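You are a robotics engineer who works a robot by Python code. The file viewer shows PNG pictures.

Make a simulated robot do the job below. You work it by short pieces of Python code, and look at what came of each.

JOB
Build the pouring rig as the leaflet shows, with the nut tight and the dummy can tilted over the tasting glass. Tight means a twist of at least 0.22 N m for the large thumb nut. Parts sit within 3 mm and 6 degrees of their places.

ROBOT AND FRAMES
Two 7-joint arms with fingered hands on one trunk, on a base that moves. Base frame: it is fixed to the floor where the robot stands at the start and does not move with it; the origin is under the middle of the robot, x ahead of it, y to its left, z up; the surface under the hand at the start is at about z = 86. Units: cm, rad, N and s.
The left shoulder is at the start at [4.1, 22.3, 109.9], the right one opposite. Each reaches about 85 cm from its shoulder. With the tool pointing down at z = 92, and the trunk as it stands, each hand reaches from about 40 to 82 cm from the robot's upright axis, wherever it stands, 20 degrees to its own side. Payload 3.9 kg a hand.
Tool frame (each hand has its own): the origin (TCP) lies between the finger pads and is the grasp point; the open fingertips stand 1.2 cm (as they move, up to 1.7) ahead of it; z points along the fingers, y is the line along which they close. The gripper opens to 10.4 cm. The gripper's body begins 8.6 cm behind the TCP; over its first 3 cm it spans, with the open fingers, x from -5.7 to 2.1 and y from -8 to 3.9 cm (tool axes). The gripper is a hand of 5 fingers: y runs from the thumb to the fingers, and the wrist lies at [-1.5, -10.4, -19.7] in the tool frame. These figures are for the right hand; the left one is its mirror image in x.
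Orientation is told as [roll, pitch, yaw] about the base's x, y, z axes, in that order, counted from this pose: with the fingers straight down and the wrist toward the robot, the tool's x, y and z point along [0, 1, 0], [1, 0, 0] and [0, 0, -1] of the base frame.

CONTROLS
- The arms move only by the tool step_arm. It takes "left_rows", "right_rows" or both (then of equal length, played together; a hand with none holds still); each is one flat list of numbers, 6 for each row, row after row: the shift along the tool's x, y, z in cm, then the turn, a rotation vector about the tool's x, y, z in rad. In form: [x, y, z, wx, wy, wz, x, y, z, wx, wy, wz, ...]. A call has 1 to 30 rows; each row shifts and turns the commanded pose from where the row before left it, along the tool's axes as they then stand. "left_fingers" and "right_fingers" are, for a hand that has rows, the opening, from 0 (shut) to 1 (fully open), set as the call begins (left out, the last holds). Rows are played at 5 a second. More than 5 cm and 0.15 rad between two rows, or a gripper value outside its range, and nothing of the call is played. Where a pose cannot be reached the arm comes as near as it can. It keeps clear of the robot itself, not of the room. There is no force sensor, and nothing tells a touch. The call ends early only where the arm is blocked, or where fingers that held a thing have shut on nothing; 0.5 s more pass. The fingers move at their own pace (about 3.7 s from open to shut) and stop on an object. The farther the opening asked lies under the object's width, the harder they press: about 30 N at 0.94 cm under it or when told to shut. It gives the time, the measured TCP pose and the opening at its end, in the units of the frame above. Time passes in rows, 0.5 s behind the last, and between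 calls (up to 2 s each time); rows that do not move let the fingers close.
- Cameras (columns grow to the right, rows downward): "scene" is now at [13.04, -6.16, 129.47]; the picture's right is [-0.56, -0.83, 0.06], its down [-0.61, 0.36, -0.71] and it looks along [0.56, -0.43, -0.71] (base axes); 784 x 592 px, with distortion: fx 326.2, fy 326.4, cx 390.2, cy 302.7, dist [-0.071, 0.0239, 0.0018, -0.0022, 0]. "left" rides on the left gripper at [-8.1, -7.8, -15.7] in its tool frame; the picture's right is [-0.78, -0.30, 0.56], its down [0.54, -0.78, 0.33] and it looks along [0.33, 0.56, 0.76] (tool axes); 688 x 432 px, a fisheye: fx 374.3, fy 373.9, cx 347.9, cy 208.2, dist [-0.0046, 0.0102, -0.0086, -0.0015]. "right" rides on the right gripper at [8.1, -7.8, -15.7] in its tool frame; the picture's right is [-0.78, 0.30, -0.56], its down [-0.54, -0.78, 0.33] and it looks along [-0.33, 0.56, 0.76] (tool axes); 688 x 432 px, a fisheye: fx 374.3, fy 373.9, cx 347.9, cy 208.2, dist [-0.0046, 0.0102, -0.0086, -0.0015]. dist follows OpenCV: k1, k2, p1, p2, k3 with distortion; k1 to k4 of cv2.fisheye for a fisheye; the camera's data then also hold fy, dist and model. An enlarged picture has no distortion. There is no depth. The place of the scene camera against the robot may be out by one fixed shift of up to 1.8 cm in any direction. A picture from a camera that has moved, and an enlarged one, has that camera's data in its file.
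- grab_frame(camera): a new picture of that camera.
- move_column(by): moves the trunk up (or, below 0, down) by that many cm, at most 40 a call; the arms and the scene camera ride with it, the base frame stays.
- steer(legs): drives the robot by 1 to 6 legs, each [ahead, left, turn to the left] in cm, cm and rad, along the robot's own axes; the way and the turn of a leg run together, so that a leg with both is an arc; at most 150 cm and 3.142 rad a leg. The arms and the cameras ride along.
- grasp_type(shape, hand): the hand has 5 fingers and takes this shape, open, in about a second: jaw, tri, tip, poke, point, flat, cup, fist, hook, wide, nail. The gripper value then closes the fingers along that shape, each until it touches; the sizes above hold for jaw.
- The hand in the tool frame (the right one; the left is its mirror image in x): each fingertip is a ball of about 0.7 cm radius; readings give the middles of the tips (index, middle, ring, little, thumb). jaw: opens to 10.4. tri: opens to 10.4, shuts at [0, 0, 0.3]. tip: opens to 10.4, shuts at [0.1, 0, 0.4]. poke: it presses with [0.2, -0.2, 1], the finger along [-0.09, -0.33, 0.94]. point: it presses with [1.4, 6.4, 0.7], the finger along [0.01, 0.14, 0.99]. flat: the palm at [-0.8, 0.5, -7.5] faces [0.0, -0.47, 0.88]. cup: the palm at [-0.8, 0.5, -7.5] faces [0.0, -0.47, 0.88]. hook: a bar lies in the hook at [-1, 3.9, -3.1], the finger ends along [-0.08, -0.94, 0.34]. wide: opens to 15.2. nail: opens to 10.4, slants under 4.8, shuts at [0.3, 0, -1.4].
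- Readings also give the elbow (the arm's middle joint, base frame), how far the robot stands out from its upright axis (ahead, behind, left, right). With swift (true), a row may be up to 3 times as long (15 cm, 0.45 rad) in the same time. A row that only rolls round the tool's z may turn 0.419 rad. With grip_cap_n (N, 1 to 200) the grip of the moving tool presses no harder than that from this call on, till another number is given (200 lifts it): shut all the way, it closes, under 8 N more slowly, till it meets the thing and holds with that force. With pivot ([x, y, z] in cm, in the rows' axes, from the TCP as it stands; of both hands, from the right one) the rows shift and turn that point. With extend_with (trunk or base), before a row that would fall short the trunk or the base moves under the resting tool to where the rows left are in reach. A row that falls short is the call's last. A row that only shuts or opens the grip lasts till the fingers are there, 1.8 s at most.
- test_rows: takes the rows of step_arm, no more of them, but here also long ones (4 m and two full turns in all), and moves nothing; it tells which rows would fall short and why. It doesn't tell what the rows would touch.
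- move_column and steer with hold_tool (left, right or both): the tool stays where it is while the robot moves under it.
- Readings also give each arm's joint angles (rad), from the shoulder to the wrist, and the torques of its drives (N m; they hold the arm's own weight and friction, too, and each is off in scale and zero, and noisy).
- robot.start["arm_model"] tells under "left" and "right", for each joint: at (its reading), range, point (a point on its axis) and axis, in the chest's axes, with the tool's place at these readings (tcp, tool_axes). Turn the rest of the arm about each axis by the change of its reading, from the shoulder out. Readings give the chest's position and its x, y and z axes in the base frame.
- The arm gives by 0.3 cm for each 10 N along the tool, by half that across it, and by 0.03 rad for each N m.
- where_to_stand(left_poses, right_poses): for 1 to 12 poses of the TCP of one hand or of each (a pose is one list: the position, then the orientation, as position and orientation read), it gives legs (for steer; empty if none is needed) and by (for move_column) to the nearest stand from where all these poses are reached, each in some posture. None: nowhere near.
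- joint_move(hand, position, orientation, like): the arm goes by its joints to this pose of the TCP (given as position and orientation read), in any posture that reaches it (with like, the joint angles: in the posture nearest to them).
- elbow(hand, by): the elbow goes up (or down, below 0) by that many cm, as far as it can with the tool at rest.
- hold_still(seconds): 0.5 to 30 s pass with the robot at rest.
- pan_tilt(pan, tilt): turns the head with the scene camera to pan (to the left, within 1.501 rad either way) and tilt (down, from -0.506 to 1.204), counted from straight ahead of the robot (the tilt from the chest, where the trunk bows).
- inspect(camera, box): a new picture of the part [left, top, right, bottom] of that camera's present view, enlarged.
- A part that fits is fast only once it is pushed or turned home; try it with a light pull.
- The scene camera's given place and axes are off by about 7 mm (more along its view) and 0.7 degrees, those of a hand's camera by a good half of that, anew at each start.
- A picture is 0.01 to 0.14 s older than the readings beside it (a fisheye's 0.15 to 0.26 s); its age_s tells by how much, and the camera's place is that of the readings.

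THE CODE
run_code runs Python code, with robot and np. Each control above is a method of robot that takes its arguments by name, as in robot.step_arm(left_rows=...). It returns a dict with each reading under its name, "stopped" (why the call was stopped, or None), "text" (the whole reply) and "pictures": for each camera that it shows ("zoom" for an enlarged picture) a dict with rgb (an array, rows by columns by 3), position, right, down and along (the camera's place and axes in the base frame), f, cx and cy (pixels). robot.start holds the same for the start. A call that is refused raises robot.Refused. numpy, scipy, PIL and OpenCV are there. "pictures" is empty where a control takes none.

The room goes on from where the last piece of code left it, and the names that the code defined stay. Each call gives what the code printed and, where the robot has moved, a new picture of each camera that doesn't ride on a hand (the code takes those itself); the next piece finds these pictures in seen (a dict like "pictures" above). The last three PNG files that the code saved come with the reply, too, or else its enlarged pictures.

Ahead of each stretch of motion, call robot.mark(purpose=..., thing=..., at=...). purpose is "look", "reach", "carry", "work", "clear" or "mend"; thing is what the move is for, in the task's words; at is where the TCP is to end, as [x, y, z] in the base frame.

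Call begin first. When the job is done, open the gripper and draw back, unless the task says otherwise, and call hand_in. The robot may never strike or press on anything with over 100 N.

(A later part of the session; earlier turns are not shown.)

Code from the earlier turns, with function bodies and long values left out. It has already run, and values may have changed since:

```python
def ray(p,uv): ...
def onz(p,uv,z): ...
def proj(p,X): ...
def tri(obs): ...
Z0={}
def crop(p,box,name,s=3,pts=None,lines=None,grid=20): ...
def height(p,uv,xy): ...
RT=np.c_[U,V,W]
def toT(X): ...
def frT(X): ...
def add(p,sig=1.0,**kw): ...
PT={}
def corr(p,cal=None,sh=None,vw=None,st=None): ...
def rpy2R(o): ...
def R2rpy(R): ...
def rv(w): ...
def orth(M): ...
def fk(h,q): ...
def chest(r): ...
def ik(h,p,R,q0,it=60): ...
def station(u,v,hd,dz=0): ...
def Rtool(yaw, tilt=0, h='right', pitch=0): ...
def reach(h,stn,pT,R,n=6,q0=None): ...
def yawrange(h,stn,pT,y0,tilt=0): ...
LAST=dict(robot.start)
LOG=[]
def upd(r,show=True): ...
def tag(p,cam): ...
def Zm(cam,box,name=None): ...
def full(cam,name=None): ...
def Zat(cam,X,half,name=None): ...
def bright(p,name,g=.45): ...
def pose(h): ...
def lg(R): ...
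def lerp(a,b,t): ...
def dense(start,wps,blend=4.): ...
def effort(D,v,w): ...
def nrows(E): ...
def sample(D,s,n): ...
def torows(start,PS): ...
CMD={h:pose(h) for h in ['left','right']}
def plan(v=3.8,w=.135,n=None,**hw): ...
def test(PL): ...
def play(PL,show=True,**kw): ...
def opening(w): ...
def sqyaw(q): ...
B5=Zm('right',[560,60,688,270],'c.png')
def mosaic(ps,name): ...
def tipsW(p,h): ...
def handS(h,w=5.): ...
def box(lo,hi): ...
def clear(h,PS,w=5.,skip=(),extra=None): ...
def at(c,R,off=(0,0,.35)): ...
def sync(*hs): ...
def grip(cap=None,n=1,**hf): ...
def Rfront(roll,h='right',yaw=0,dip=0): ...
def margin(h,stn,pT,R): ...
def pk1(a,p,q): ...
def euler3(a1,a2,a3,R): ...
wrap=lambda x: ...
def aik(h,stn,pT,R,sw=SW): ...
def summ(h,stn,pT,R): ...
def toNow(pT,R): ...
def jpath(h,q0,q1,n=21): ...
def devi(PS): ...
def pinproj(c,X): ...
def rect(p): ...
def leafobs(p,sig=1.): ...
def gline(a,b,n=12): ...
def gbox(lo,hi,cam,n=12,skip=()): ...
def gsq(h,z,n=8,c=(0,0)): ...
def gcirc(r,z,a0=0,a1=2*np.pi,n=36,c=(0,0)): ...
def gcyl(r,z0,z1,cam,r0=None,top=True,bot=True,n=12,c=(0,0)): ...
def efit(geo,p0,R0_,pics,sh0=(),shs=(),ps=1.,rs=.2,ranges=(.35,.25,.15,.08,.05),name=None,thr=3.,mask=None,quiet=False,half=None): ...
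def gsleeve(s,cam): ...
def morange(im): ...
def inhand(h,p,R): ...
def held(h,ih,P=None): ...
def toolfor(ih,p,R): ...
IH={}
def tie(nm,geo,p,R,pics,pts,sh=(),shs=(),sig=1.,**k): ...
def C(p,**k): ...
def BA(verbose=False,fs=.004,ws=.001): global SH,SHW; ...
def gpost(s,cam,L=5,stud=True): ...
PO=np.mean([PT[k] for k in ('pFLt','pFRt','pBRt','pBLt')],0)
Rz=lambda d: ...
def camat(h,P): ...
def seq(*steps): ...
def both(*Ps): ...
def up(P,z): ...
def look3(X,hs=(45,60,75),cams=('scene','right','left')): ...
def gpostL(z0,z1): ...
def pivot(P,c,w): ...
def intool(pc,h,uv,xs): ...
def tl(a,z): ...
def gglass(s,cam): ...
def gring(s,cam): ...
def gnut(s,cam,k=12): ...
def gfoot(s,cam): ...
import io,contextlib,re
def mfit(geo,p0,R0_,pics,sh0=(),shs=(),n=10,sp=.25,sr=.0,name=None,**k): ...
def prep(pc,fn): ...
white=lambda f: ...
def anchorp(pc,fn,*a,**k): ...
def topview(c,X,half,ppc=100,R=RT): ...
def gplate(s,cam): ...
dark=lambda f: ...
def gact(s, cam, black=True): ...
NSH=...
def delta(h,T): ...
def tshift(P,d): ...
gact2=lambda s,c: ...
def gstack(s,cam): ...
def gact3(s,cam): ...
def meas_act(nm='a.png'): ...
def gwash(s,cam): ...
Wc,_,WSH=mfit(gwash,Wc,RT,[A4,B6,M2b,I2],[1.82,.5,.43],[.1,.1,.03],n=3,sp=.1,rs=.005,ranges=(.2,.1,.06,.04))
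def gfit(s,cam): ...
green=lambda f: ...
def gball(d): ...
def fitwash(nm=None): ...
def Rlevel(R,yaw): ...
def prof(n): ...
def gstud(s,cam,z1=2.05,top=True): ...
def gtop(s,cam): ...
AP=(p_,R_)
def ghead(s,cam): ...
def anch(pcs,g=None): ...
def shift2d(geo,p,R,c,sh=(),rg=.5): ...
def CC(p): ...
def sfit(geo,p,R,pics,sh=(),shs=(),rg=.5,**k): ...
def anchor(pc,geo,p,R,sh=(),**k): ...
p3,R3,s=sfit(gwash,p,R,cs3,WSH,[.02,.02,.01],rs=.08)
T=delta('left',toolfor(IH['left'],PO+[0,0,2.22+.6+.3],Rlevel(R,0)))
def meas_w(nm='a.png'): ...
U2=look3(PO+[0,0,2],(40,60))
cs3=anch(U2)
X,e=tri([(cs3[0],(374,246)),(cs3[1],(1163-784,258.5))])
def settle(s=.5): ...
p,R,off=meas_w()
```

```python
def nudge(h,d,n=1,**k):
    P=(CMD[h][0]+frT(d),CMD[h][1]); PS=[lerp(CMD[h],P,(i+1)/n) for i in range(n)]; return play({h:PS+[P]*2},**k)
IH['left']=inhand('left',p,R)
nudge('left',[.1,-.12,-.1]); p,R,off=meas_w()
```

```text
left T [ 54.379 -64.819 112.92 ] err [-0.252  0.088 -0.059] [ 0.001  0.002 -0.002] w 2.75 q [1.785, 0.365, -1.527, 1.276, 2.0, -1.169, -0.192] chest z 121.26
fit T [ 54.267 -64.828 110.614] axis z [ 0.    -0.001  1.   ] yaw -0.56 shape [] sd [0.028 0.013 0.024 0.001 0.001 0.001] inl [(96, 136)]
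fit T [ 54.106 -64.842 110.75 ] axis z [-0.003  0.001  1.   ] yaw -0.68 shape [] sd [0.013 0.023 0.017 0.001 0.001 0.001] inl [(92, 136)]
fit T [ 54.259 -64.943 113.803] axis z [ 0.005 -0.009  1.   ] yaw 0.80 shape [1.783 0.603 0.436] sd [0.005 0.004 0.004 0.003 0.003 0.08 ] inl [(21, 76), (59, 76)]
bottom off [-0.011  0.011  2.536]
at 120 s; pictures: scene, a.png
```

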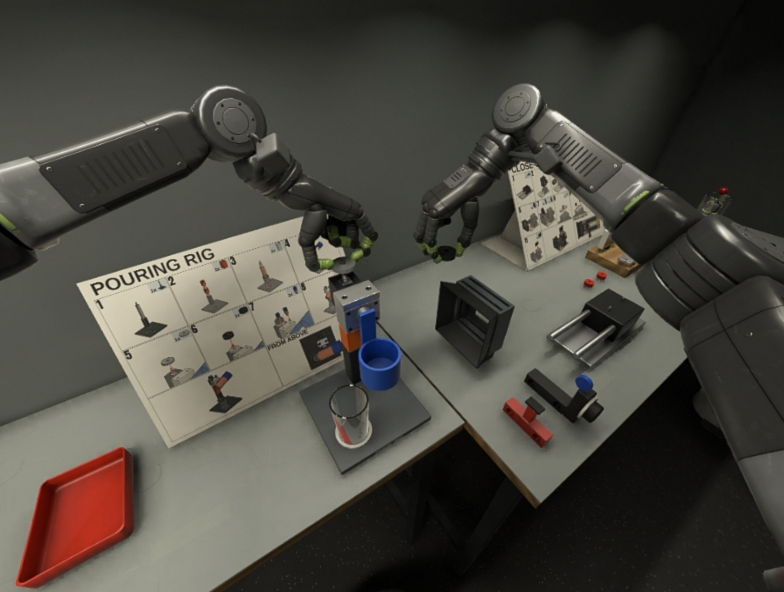

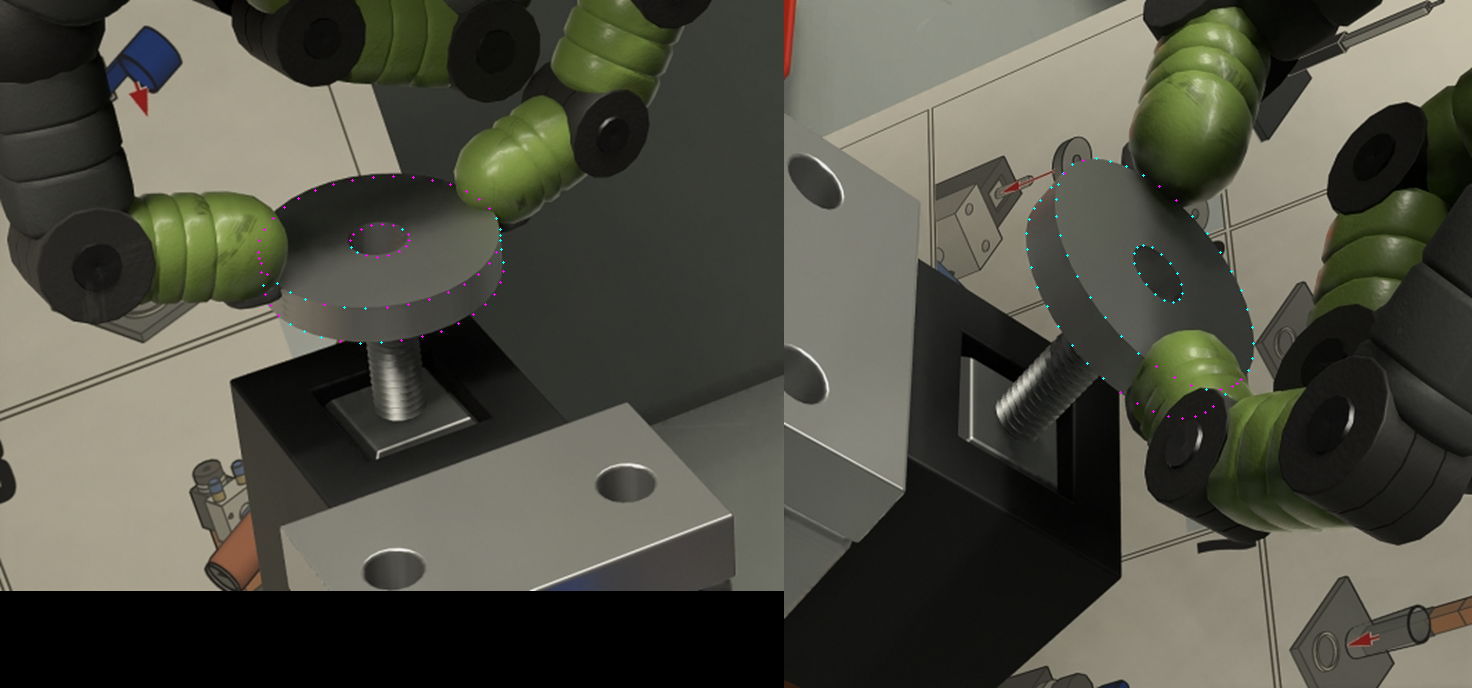

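```python
IH['left']=inhand('left',p,R)
nudge('left',[0,0,-1.0],4); p,R,off=meas_w('b.png')
assert off[2]<1.9
nudge('left',[-off[0]*.5,-off[1]*.5,-(off[2]-.42)],3); p,R,off=meas_w()
```

```text
left T [ 54.436 -64.959 111.86 ] err [-0.195 -0.052 -0.119] [ 0.001 -0.    -0.002] w 2.75 q [1.768, 0.368, -1.532, 1.292, 1.986, -1.154, -0.188] chest z 121.26
fit T [ 54.276 -64.842 110.595] axis z [ 0.001 -0.001  1.   ] yaw -0.61 shape [] sd [0.028 0.014 0.023 0.001 0.001 0.001] inl [(86, 136)]
fit T [ 54.132 -64.795 110.72 ] axis z [-0.002  0.001  1.   ] yaw -0.65 shape [] sd [0.014 0.028 0.02  0.001 0.001 0.001] inl [(72, 136)]
fit T [ 54.25  -64.976 112.765] axis z [ 0.003 -0.003  1.   ] yaw 0.79 shape [1.799 0.61  0.439] sd [0.004 0.003 0.003 0.002 0.003 0.08 ] inl [(54, 76), (51, 76)]
bottom off [-0.019 -0.025  1.498]
left T [ 54.517 -64.835 110.74 ] err [-0.123  0.06  -0.16 ] [ 0.001  0.002 -0.004] w 2.79 q [1.747, 0.375, -1.534, 1.3, 1.974, -1.138, -0.194] chest z 121.26
fit T [ 54.235 -64.863 110.6  ] axis z [-0.     0.003  1.   ] yaw -0.45 shape [] sd [0.029 0.016 0.026 0.002 0.002 0.002] inl [(59, 136)]
fit T [ 54.104 -64.938 110.64 ] axis z [-0. -0.  1.] yaw -0.50 shape [] sd [0.017 0.032 0.024 0.001 0.002 0.002] inl [(31, 136)]
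fit T [ 54.314 -64.819 111.661] axis z [0.011 0.027 1.   ] yaw 0.68 shape [1.806 0.608 0.425] sd [0.005 0.004 0.004 0.003 0.004 0.08 ] inl [(47, 76), (43, 76)]
bottom off [0.04  0.114 0.395]
at 123 s; pictures: scene, b.png, a.png
```

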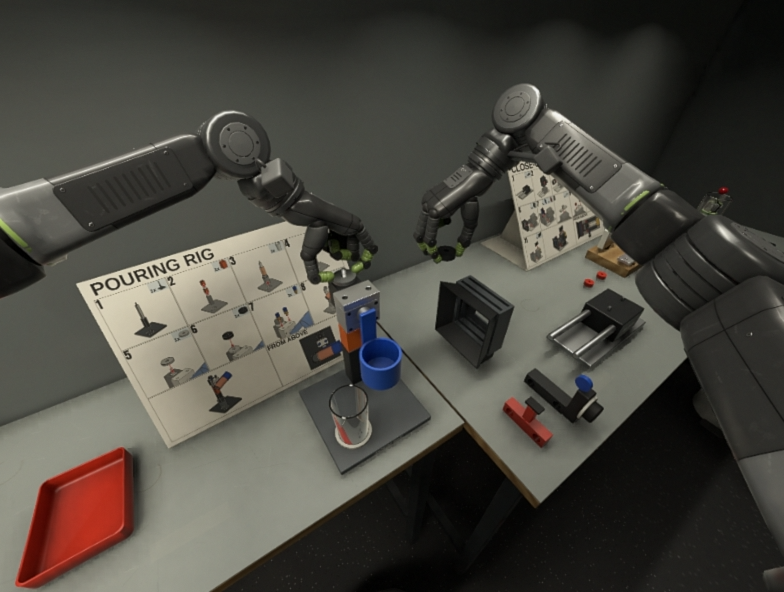

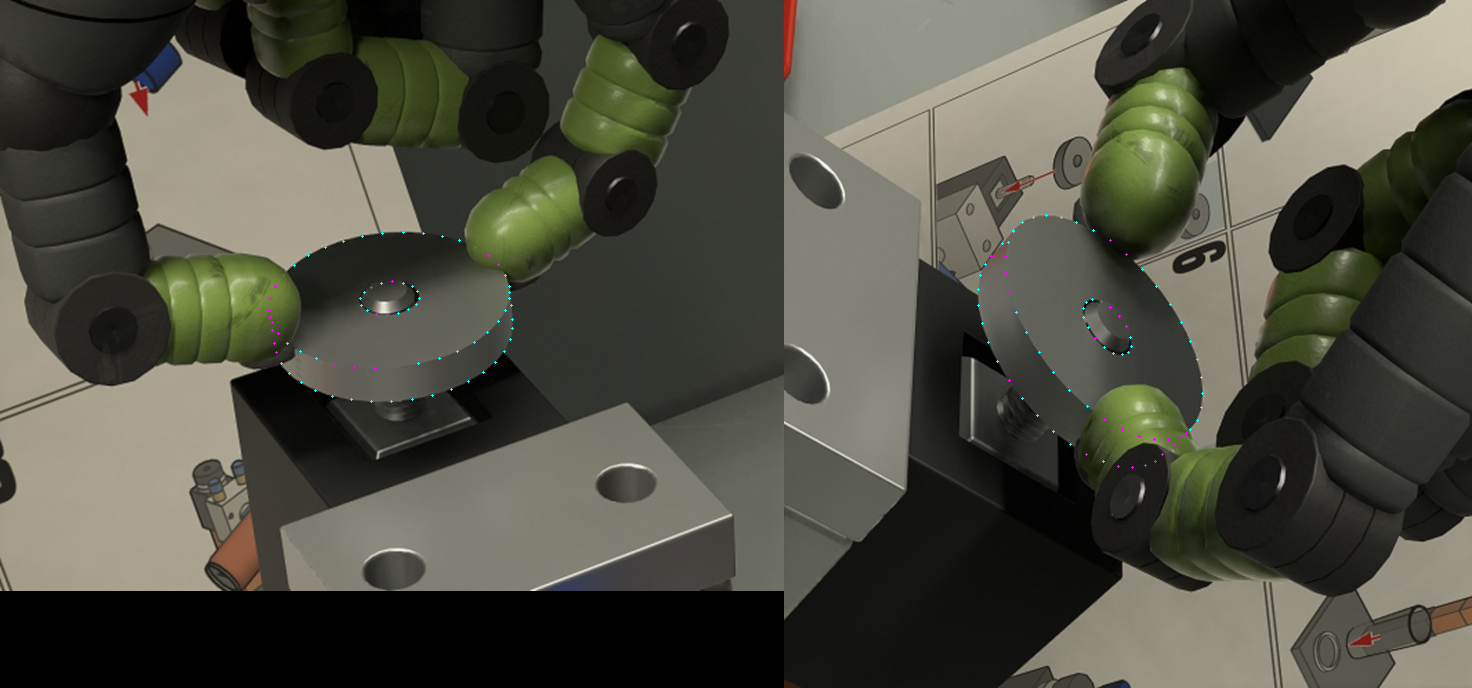

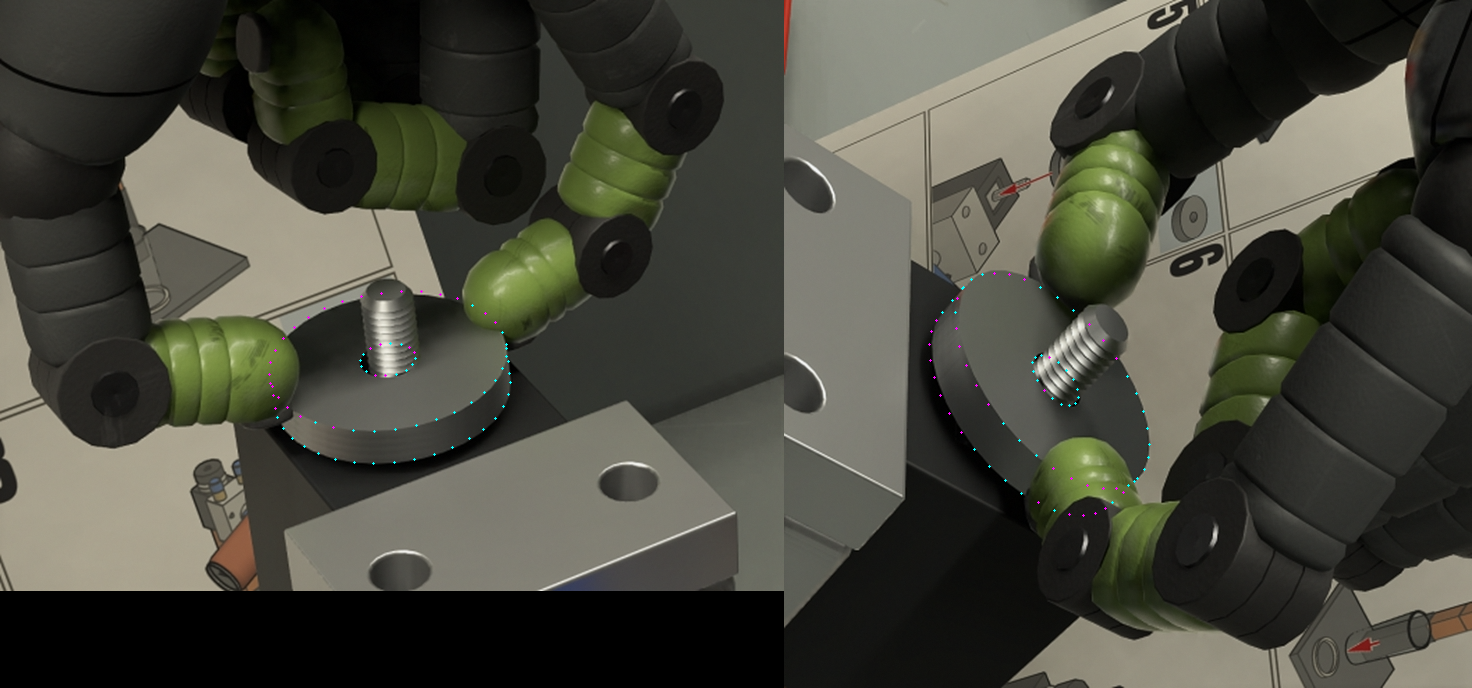

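```python
pc=Zat('right',held('right',IH['right'])[0],70)
p,R,s=sfit(gnut,*held('right',IH['right']),[pc],NSH,[.001,.01,.01],rs=.05); IH['right']=inhand('right',p,R); print(IH['right'][0])
for y0,y1_ in ((115,-75),(100,-60)):
    P0=(PO+[0,0,3],Rtool(y0)); PS=plan(right=[P0])['right']+[(P0[0],Rtool(y)) for y in np.arange(y0,y1_-1,-15)[1:]]; test({'right':PS})
s=chest(LAST)
for y in range(-60,131,15): print(y,summ('right',s,toT(PO)+[0,0,2],Rtool(y)).get('N-'),end='; ')
for y in (-90,-70,-50): print(y,summ('left',s,toT(PT['f2']),Rtool(y,0,'left')),summ('left',s,toT(PT['f1']),Rtool(y,0,'left')))
```

```text
fit T [ 51.516 -82.648 111.139] axis z [ 0.007 -0.007  1.   ] yaw 54.00 shape [1.703 1.128 0.432] sd [0.014 0.006 0.022 0.004 0.003 0.006] inl [(79, 98)]
[-0.024 -0.276 -0.199]
20 every row is in reach
right fingertips at the last pose, as now bent (base frame): [[37.4, -77.6, 113.2], [35.5, -77.9, 113.2], [33.7, -76.2, 120.2], [32.5, -76.2, 120.6], [35.7, -73.8, 113.3]]
17 every row is in reach
right fingertips at the last pose, as now bent (base frame): [[37.7, -77.2, 113.2], [36.0, -78.0, 113.2], [33.8, -76.8, 120.2], [32.6, -77.2, 120.6], [35.1, -74.0, 113.3]]
-60 (100, 160); -45 (80, 160); -30 (70, 150); -15 (50, 150); 0 (40, 150); 15 (30, 140); 30 (20, 140); 45 (20, 130); 60 (30, 120); 75 (30, 120); 90 (40, 120); 105 (60, 120); 120 (110, 120); -90 {'N-': (60, 80), 'N+': (60, 80), 'F-': (60, 140), 'F+': (60, 170)} {'N-': (70, 80), 'N+': (70, 80), 'F-': (70, 140), 'F+': (70, 170)}
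-70 {'N-': (50, 70), 'N+': (50, 70), 'F-': (50, 170), 'F+': (50, 170)} {'N-': (50, 70), 'N+': (50, 70), 'F-': (50, 130), 'F+': (50, 170)}
-50 {'N-': (40, 70), 'N+': (40, 70), 'F-': (80, 170), 'F+': (80, 170)} {'N-': (40, 70), 'N+': (40, 70), 'F-': (60, 170), 'F+': (60, 170)}
at 123 s; pictures: scene, 373_zoom.png
```

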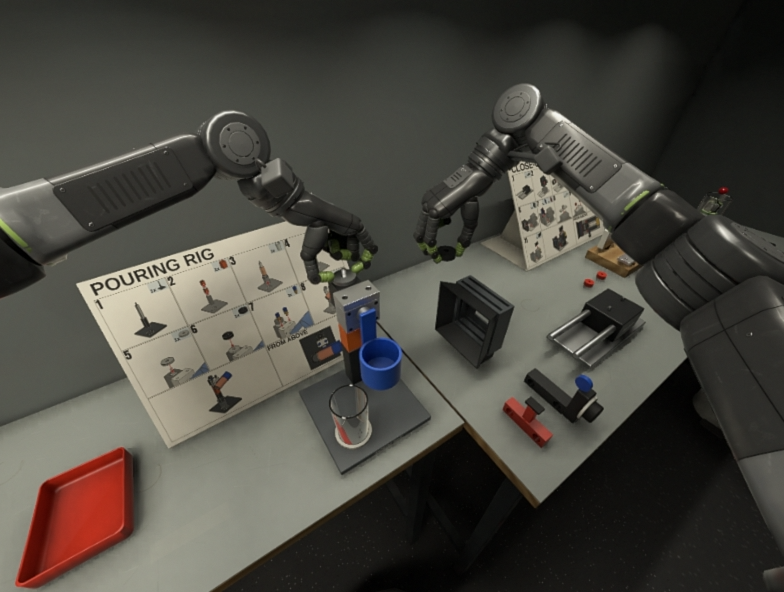

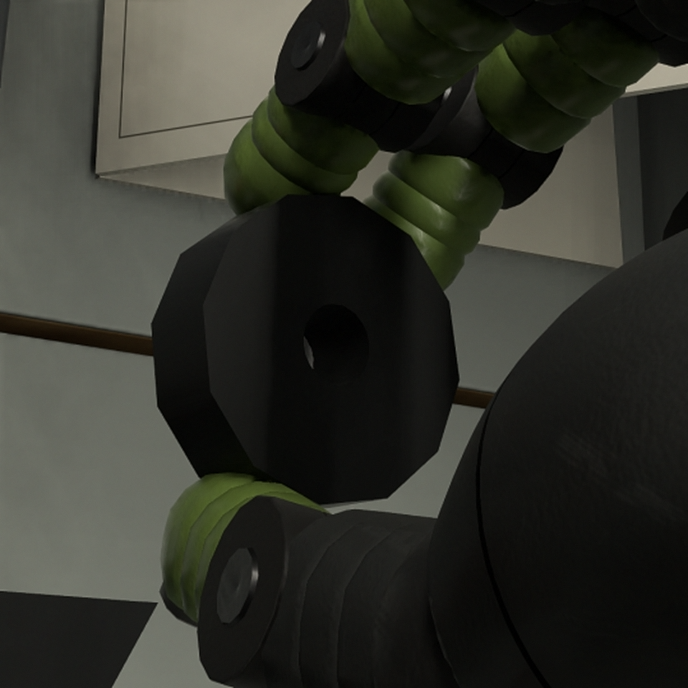

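```python
robot.mark(purpose='clear',thing='washer',at=up(CMD['left'],6)[0].tolist())
grip(left=4.6/10.4)
RF=Rtool(-90,0,'left'); HF=(PT['f2']+[0,0,4.5],Rtool(-60,0,'left'))
PL=plan(v=4.6,left=[up(CMD['left'],6)+(2,),(frT([53,-40,114]),Rtool(-80,0,'left'),10),(frT([46,0,99]),HF[1],4),HF]); clear('left',PL['left'][1:],4.6)
def Ryaw(h,ih,yaw):
    A=Rtool(yaw,0,h); return Rlevel(A@ih[1],0)
HN=toolfor(IH['right'],PO+[0,0,2.22+1.15+.8],Ryaw('right',IH['right'],105))
PR=plan(v=2.8,w=.09,right=[(frT([52.5,-76,115.8]),Rtool(82),3),up(HN,.8)+(.8,),HN]); clear('right',PR['right'],3.3); PR['right']=[CMD['right']]*7+PR['right']
PL=both(PL,PR); r=test(PL); assert 'every row is in reach' in r['text']
robot.mark(purpose='carry',thing='thumb nut',at=HN[0].tolist())
play(PL)
r=upd(robot.grasp_type(shape='tri',hand='left'),False)
X1=look3(PO+frT([-1.5,0,1.5]),(45,110)); mosaic(X1,'a.png'); full('left','b.png');
```

```text
left w 4.6 T [ 54.465 -64.755 110.87 ] tips [[-0.15, 3.02, -1.39], [0.92, -0.41, -4.8], [-0.1, -3.14, -1.52]] dt 1.6
left clear {'post': (4.46, 1, [0.9, 3.0, 0.4]), 'stud': (2.72, 1, [0.9, 3.0, 0.4]), 'head': (4.1, 1, [0.9, 3.0, 0.4]), 'f1': (3.65, 18, [-0.0, -3.0, 0.2]), 'f2': (3.87, 18, [-0.0, -3.0, 0.2])}
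right clear {'post': (3.02, 8, [0.0, -2.3, 0.2]), 'stud': (1.39, 8, [0.0, -2.3, 0.2]), 'head': (2.63, 8, [0.9, 2.3, 0.4])}
20 every row is in reach
left fingertips at the last pose, as now bent (base frame): [[44.7, -8.9, 95.5], [44.8, -5.3, 98.9], [46.2, -4.6, 99.7], [47.3, -4.2, 100.3], [43.1, -3.0, 95.5]]
right fingertips at the last pose, as now bent (base frame): [[35.3, -74.3, 114.1], [37.2, -74.3, 114.2], [38.6, -76.2, 121.2], [39.8, -76.4, 121.6], [36.3, -78.3, 114.3]]
left T [44.191  5.66  94.19 ] err [0.025 0.354 0.048] [-0.001 -0.    -0.003] w 4.61 q [1.895, 2.36, -1.824, 1.744, 1.963, -1.356, -1.269] chest z 121.55
right T [ 54.22 -64.21 114.35] err [ 0.044  0.479 -0.286] [-0.004 -0.001 -0.001] w 2.38 q [1.672, 0.096, -1.187, 0.744, 2.002, -1.864, -1.436] chest z 121.55
at 131 s; pictures: scene, a.png, b.png
```

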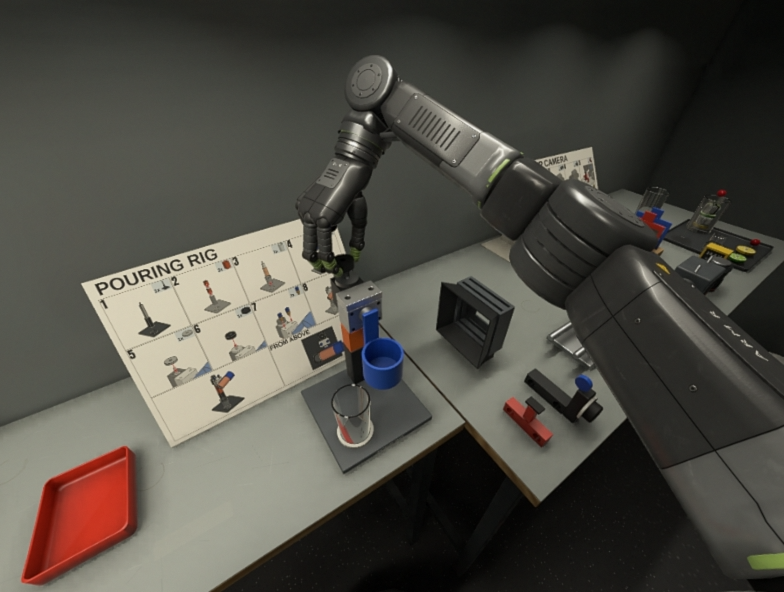

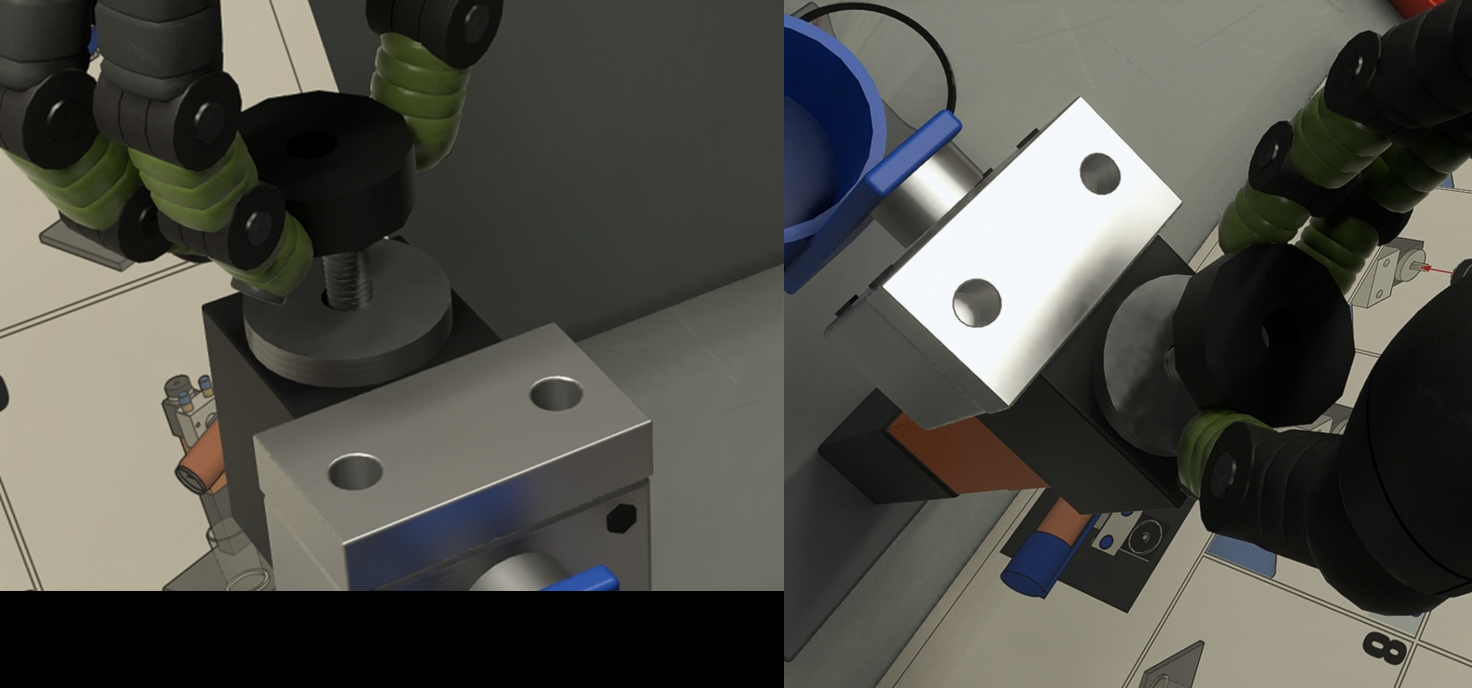

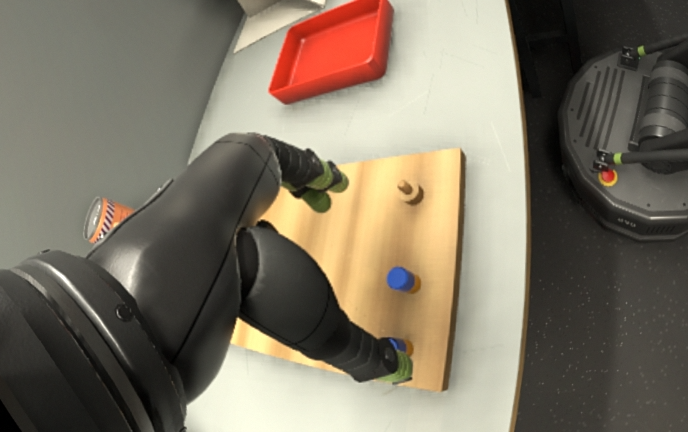

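```python
for pc in X1: sfit(gtop,*AP,[pc],ps=.1,rs=.02)
p_,R_,_=sfit(gtop,*AP,[X1[1]],ps=.1,rs=.02); yw=np.degrees(np.arctan2(*toT(R_[:,0])[[1,0]])); AP=(AP[0],RT@Rz(yw))
ca=[anchor(pc,gtop,*AP) for pc in X1]
pw,_,_=sfit(gwash,PO+[0,0,.82],RT,ca,WSH,[.01,.01,.01],rs=.005,name='b.png'); print('washer',toT(pw-PO))
ps_,_,_=efit(lambda s,c:gcyl(.385,.95,1.7,c,top=False,bot=False,n=16),PO,RT,ca[:1],ps=.05,rs=.001,ranges=(.1,.06,.04),thr=2); print('stud',toT(ps_-PO))
p,R,s=sfit(gnut,*held('right',IH['right']),ca,NSH,[.01,.01,.01],rs=.05,thr=2,name='a.png'); print('nut bottom off',toT(p-1.13*R[:,2]-PO),inhand('right',p,R)[0])
```

```text
fit T [ 54.24  -64.86  110.856] axis z [-0.016  0.002  1.   ] yaw -1.11 shape [] sd [0.053 0.036 0.044 0.004 0.003 0.004] inl [(74, 80)]
fit T [ 54.084 -64.857 110.744] axis z [-0.01  -0.015  1.   ] yaw -0.85 shape [] sd [0.008 0.026 0.057 0.007 0.012 0.003] inl [(59, 80)]
fit T [ 54.083 -64.86  110.754] axis z [-0.011 -0.014  1.   ] yaw -0.84 shape [] sd [0.008 0.026 0.058 0.007 0.012 0.003] inl [(59, 80)]
fit T [ 54.165 -64.809 110.874] axis z [-0.003 -0.001  1.   ] yaw -0.88 shape [] sd [0.03  0.017 0.027 0.002 0.002 0.002] inl [(74, 80)]
fit T [ 54.076 -64.923 110.878] axis z [-0.     0.001  1.   ] yaw -0.80 shape [] sd [0.005 0.013 0.027 0.002 0.002 0.002] inl [(55, 80)]
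fit T [ 54.299 -64.9   111.444] axis z [-0.006 -0.001  1.   ] yaw -0.00 shape [1.806 0.6   0.438] sd [0.006 0.003 0.006 0.003 0.004 0.005] inl [(62, 76), (32, 76)]
washer [0.032 0.049 0.778]
fit T [ 54.253 -64.938 110.666] axis z [-0.  0.  1.] yaw 0.00 shape [] sd [0.045 0.021 0.05  0.001 0.001 0.001] inl [(29, 32)]
stud [-0.014  0.011 -0.   ]
fit T [ 54.418 -64.624 114.602] axis z [-0.003 -0.01   1.   ] yaw 89.07 shape [1.706 1.124 0.428] sd [0.004 0.003 0.004 0.003 0.003 0.007] inl [(71, 98), (88, 98)]
nut bottom off [0.154 0.336 2.806] [-0.088 -0.465 -0.256]
at 131 s; pictures: b.png, a.png
```

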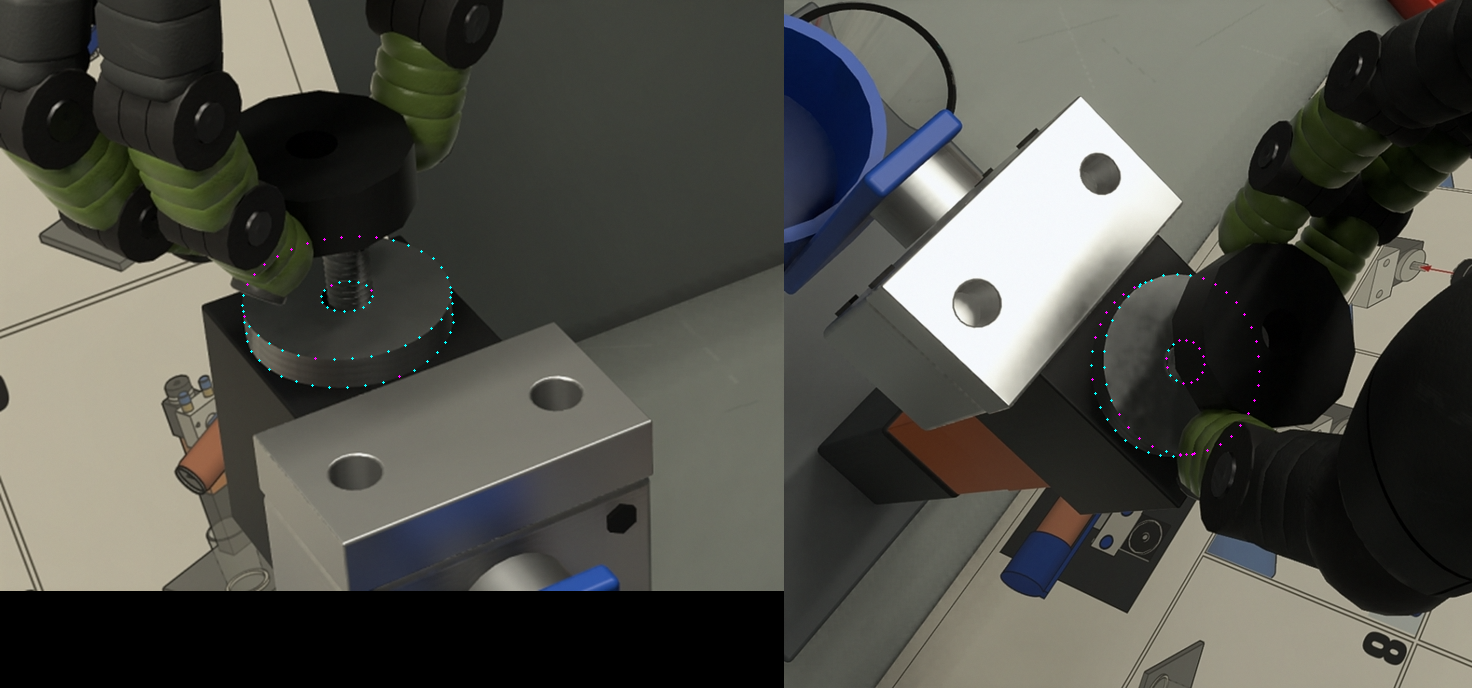

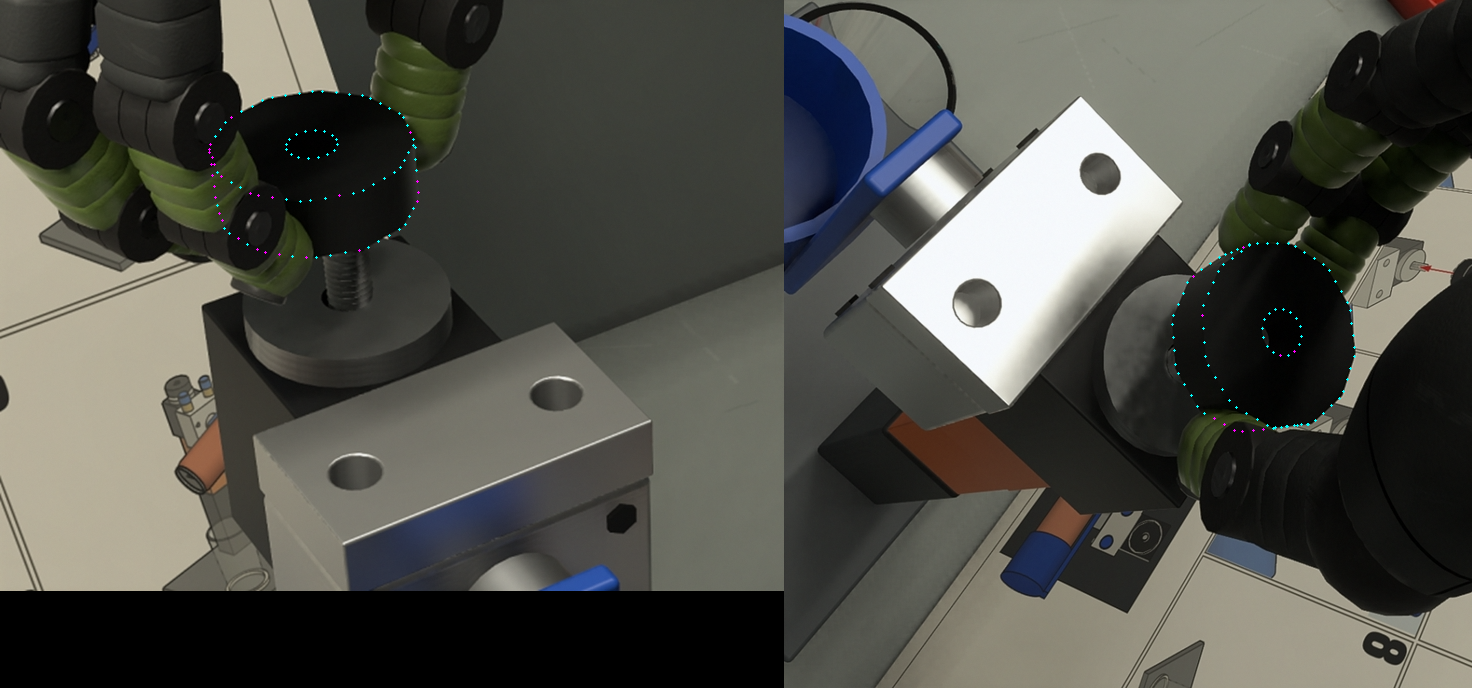

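```python
def nutcam():
    pc=Zat('right',held('right',IH['right'])[0],70); p,R,s=sfit(gnut,*held('right',IH['right']),[pc],NSH,[.001,.01,.01],rs=.05,thr=2); return p,R
def meas_n(nm='a.png'):
    X=look3(PO+frT([-1.5,0,1.5]),(45,110))
    with contextlib.redirect_stdout(io.StringIO()) as f: ca=[anchor(pc,gtop,*AP) for pc in X]
    print(re.findall(r'fit T \[.*?\]|inl .*',f.getvalue()))
    p,R,s=sfit(gnut,*held('right',IH['right']),ca,NSH,[.01,.01,.01],rs=.05,thr=2,name=nm); off=toT(p-1.13*R[:,2]-PO); print('nut bottom off',off,'in hand',inhand('right',p+(C(X[1])['position']-ca[1]['position']),R)[0],LAST['right_joint torques']); return p,R,off
IH['right']=inhand('right',p,R)
nudge('right',[-.14,-.31,-.25],2); p,R,off=meas_n()
```

```text
right T [ 54.104 -64.478 114.31 ] err [ 0.068  0.521 -0.076] [-0.004 -0.001 -0.001] w 2.11 q [1.669, 0.101, -1.187, 0.747, 2.0, -1.866, -1.44] chest z 121.56
['fit T [ 54.175 -64.814 110.863]', 'inl [(74, 80)]', 'fit T [ 54.046 -64.817 110.822]', 'inl [(55, 80)]']
fit T [ 54.315 -64.776 114.539] axis z [-0.003 -0.002  1.   ] yaw 88.00 shape [1.698 1.124 0.427] sd [0.004 0.003 0.004 0.004 0.003 0.008] inl [(62, 98), (78, 98)]
nut bottom off [0.052 0.175 2.743] in hand [-0.022 -0.191 -0.08 ] [19.24, -0.2, 3.79, 1.18, 0.47, 0.02, 0.04]
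at 133 s; pictures: scene, a.png
```

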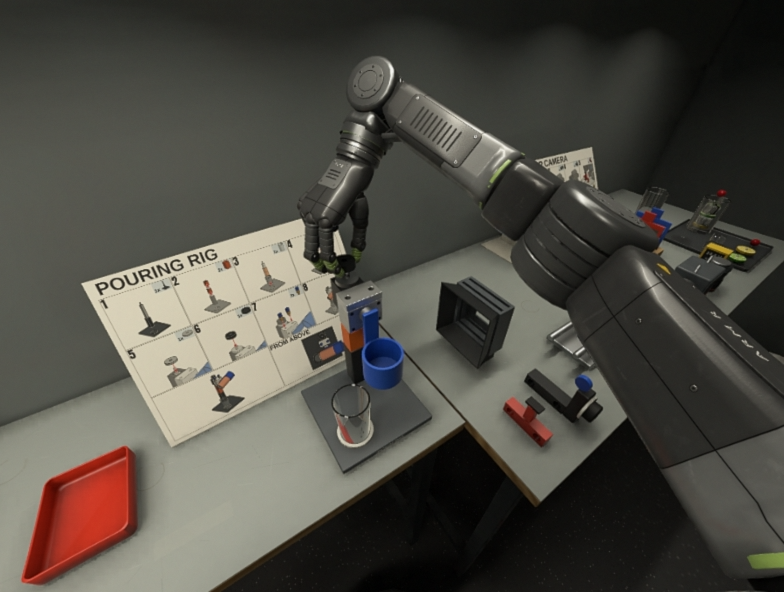

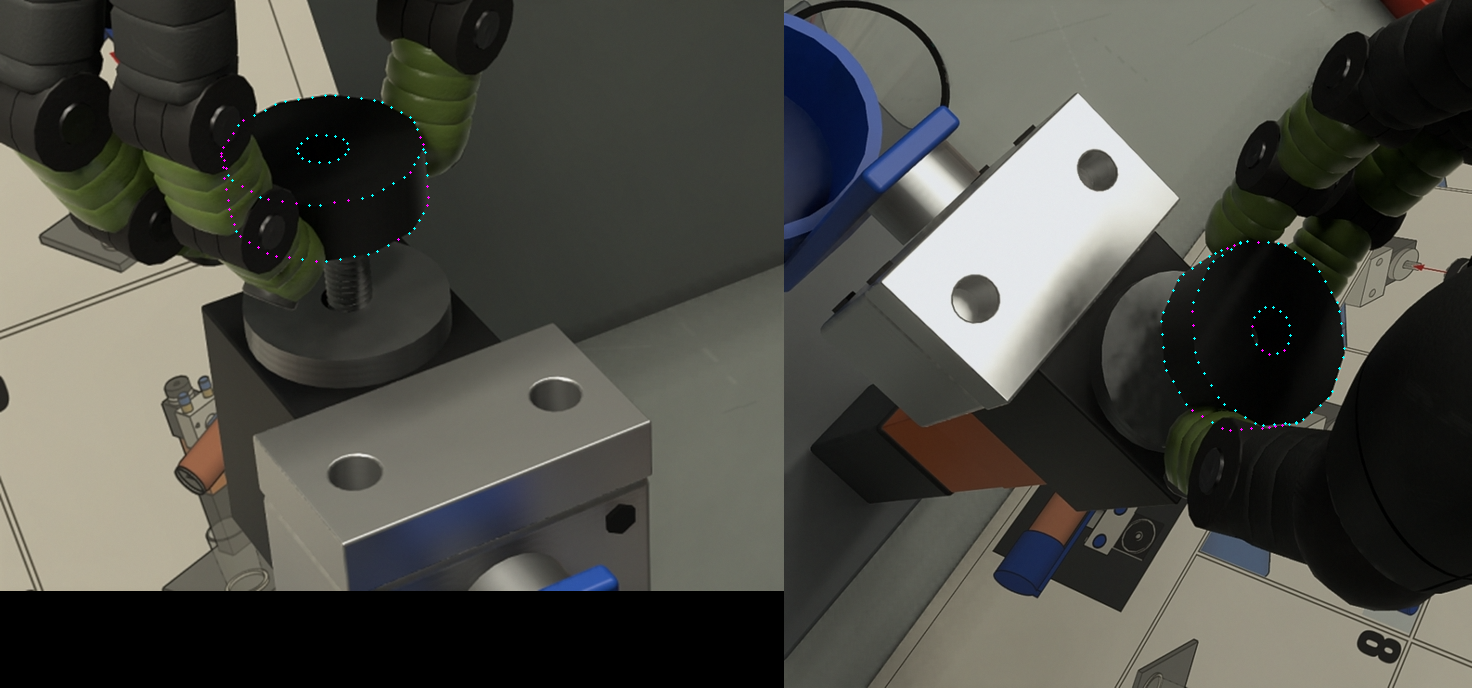

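```python
IH['right']=inhand('right',p,R)
nudge('right',[-.04,-.16,-.33],1); p,R,off=meas_n('b.png')
if np.hypot(*off[:2])<.12:
    IH['right']=inhand('right',p,R); nudge('right',[-off[0]*.7,-off[1]*.7,-(off[2]-1.8)],3); p,R,off=meas_n()
```

```text
right T [ 54.144 -64.591 114.3  ] err [0.148 0.568 0.244] [-0.004 -0.003 -0.001] w 2.35 q [1.667, 0.103, -1.185, 0.747, 2.0, -1.864, -1.443] chest z 121.6
['fit T [ 54.168 -64.813 110.865]', 'inl [(75, 80)]', 'fit T [ 54.027 -64.966 110.798]', 'inl [(56, 80)]']
fit T [ 54.337 -64.758 114.525] axis z [0.002 0.021 1.   ] yaw 89.17 shape [1.706 1.122 0.428] sd [0.004 0.003 0.004 0.004 0.003 0.008] inl [(60, 98), (83, 98)]
nut bottom off [0.068 0.167 2.729] in hand [ 0.019 -0.197 -0.052] [17.92, 0.29, 2.87, 0.9, -0.13, -0.07, -0.06]
at 137 s; pictures: scene, b.png
```

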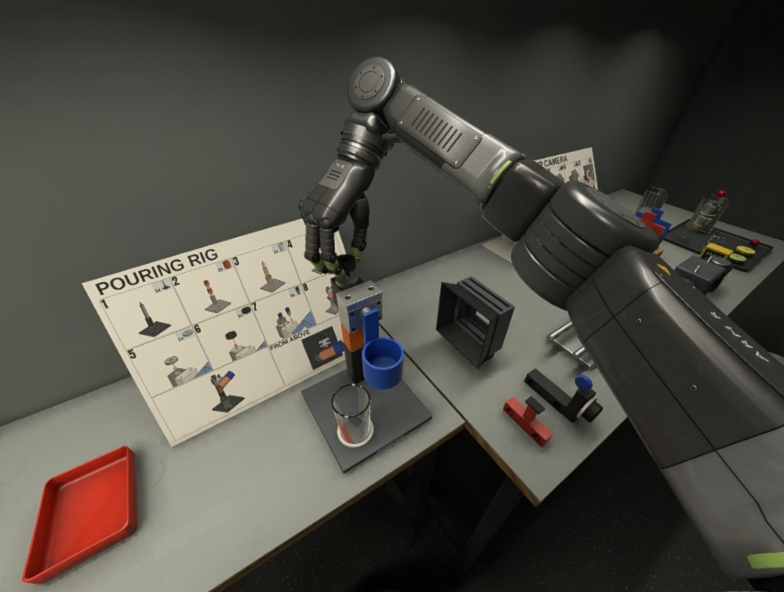

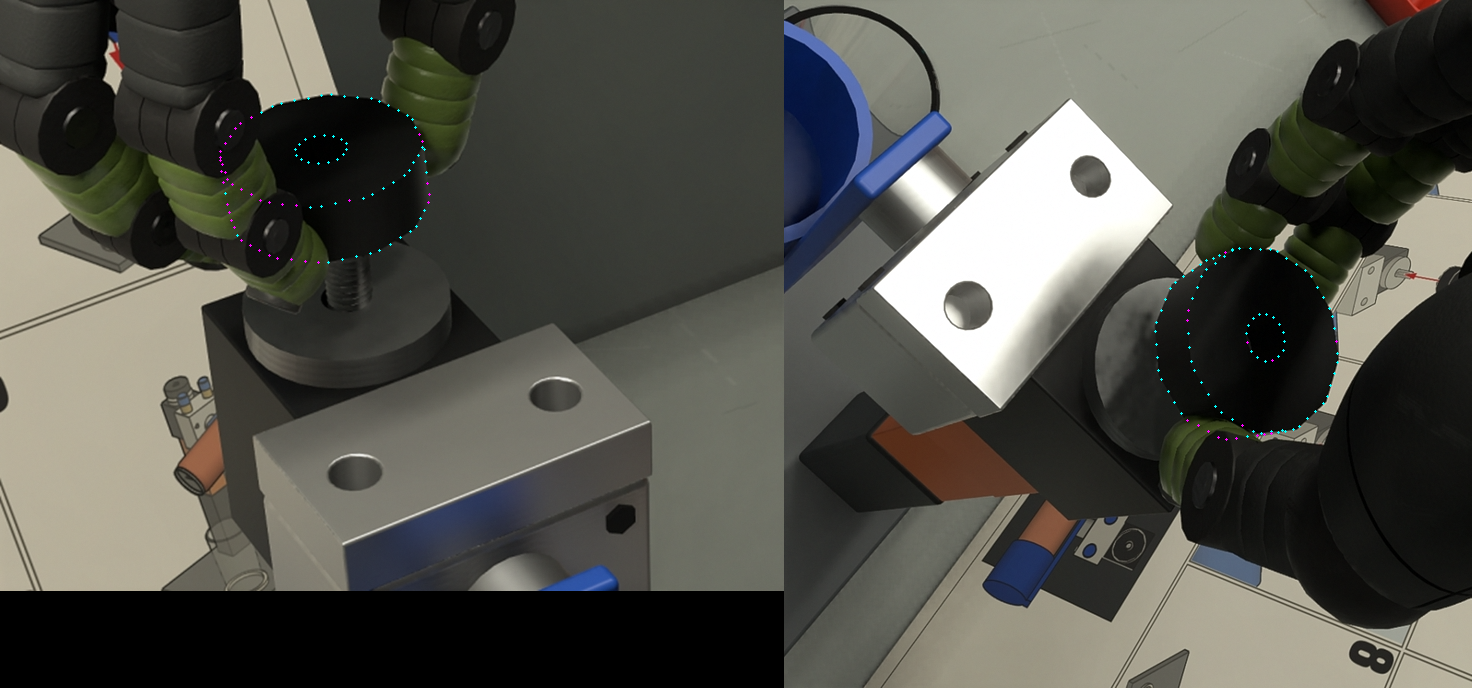

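```python
for l in LOG[-6:]: print(l['t'],toT(l['right_position']),l['right_joint torques'],l['right_joint angles'],np.array(l['right_fingertips'])[[0,1,4]].tolist(),l['chest position'])
def gam(p,g=.55): return (255*(p['rgb']/255.)**g).astype(np.uint8)
crop(gam(B5),[70,500,220,620],'a.png',5,grid=0)
Y1=Zat('scene',PO+[0,0,2],20); Y2=Zm('scene',[268,312,308,342]); mosaic([gam(Y1),Y2],'b.png')
crop(gam(Z0['s_glass']),[290,85,430,215],'c.png',5,grid=0)
```

```text
122.7 [ 51.588 -82.381 110.94 ] [19.63, -0.56, 5.26, 1.59, 0.69, 0.35, 0.04] [1.588, 0.532, -1.182, 0.942, 1.948, -1.655, -1.162] [[0.9, 1.63, 0.38], [-0.99, 1.61, 0.38], [-0.11, -2.37, 0.25]] [-4.23, -41.28, 121.26]
124.3 [ 51.624 -82.32  110.95 ] [19.6, -0.12, 5.31, 1.65, 0.69, 0.34, 0.04] [1.588, 0.532, -1.182, 0.942, 1.948, -1.655, -1.162] [[0.9, 1.63, 0.38], [-0.99, 1.61, 0.38], [-0.11, -2.37, 0.25]] [-4.19, -41.24, 121.26]
129.5 [ 54.22 -64.21 114.35] [20.06, -0.49, 4.17, 1.32, 0.65, 0.09, 0.0] [1.672, 0.096, -1.187, 0.744, 2.002, -1.864, -1.436] [[0.73, 1.54, 0.29], [-0.82, 1.65, 0.27], [-0.1, -2.49, 0.4]] [-4.25, -40.74, 121.55]
130.4 [ 54.217 -64.2   114.34 ] [20.18, 0.23, 4.33, 1.59, 0.7, 0.16, 0.04] [1.67, 0.096, -1.187, 0.744, 2.002, -1.864, -1.436] [[0.73, 1.54, 0.29], [-0.82, 1.65, 0.27], [-0.1, -2.49, 0.4]] [-4.25, -40.73, 121.55]
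131.5 [ 54.104 -64.478 114.31 ] [19.24, -0.2, 3.79, 1.18, 0.47, 0.02, 0.04] [1.669, 0.101, -1.187, 0.747, 2.0, -1.866, -1.44] [[0.9, 1.58, 0.39], [-0.91, 1.58, 0.41], [-0.01, -2.39, 0.39]] [-4.26, -40.71, 121.56]
135.7 [ 54.144 -64.591 114.3  ] [17.92, 0.29, 2.87, 0.9, -0.13, -0.07, -0.06] [1.667, 0.103, -1.185, 0.747, 2.0, -1.864, -1.443] [[0.9, 1.58, 0.39], [-0.87, 1.7, 0.35], [-0.12, -2.39, 0.32]] [-4.24, -40.69, 121.6]
at 139 s; pictures: a.png, b.png, c.png
```

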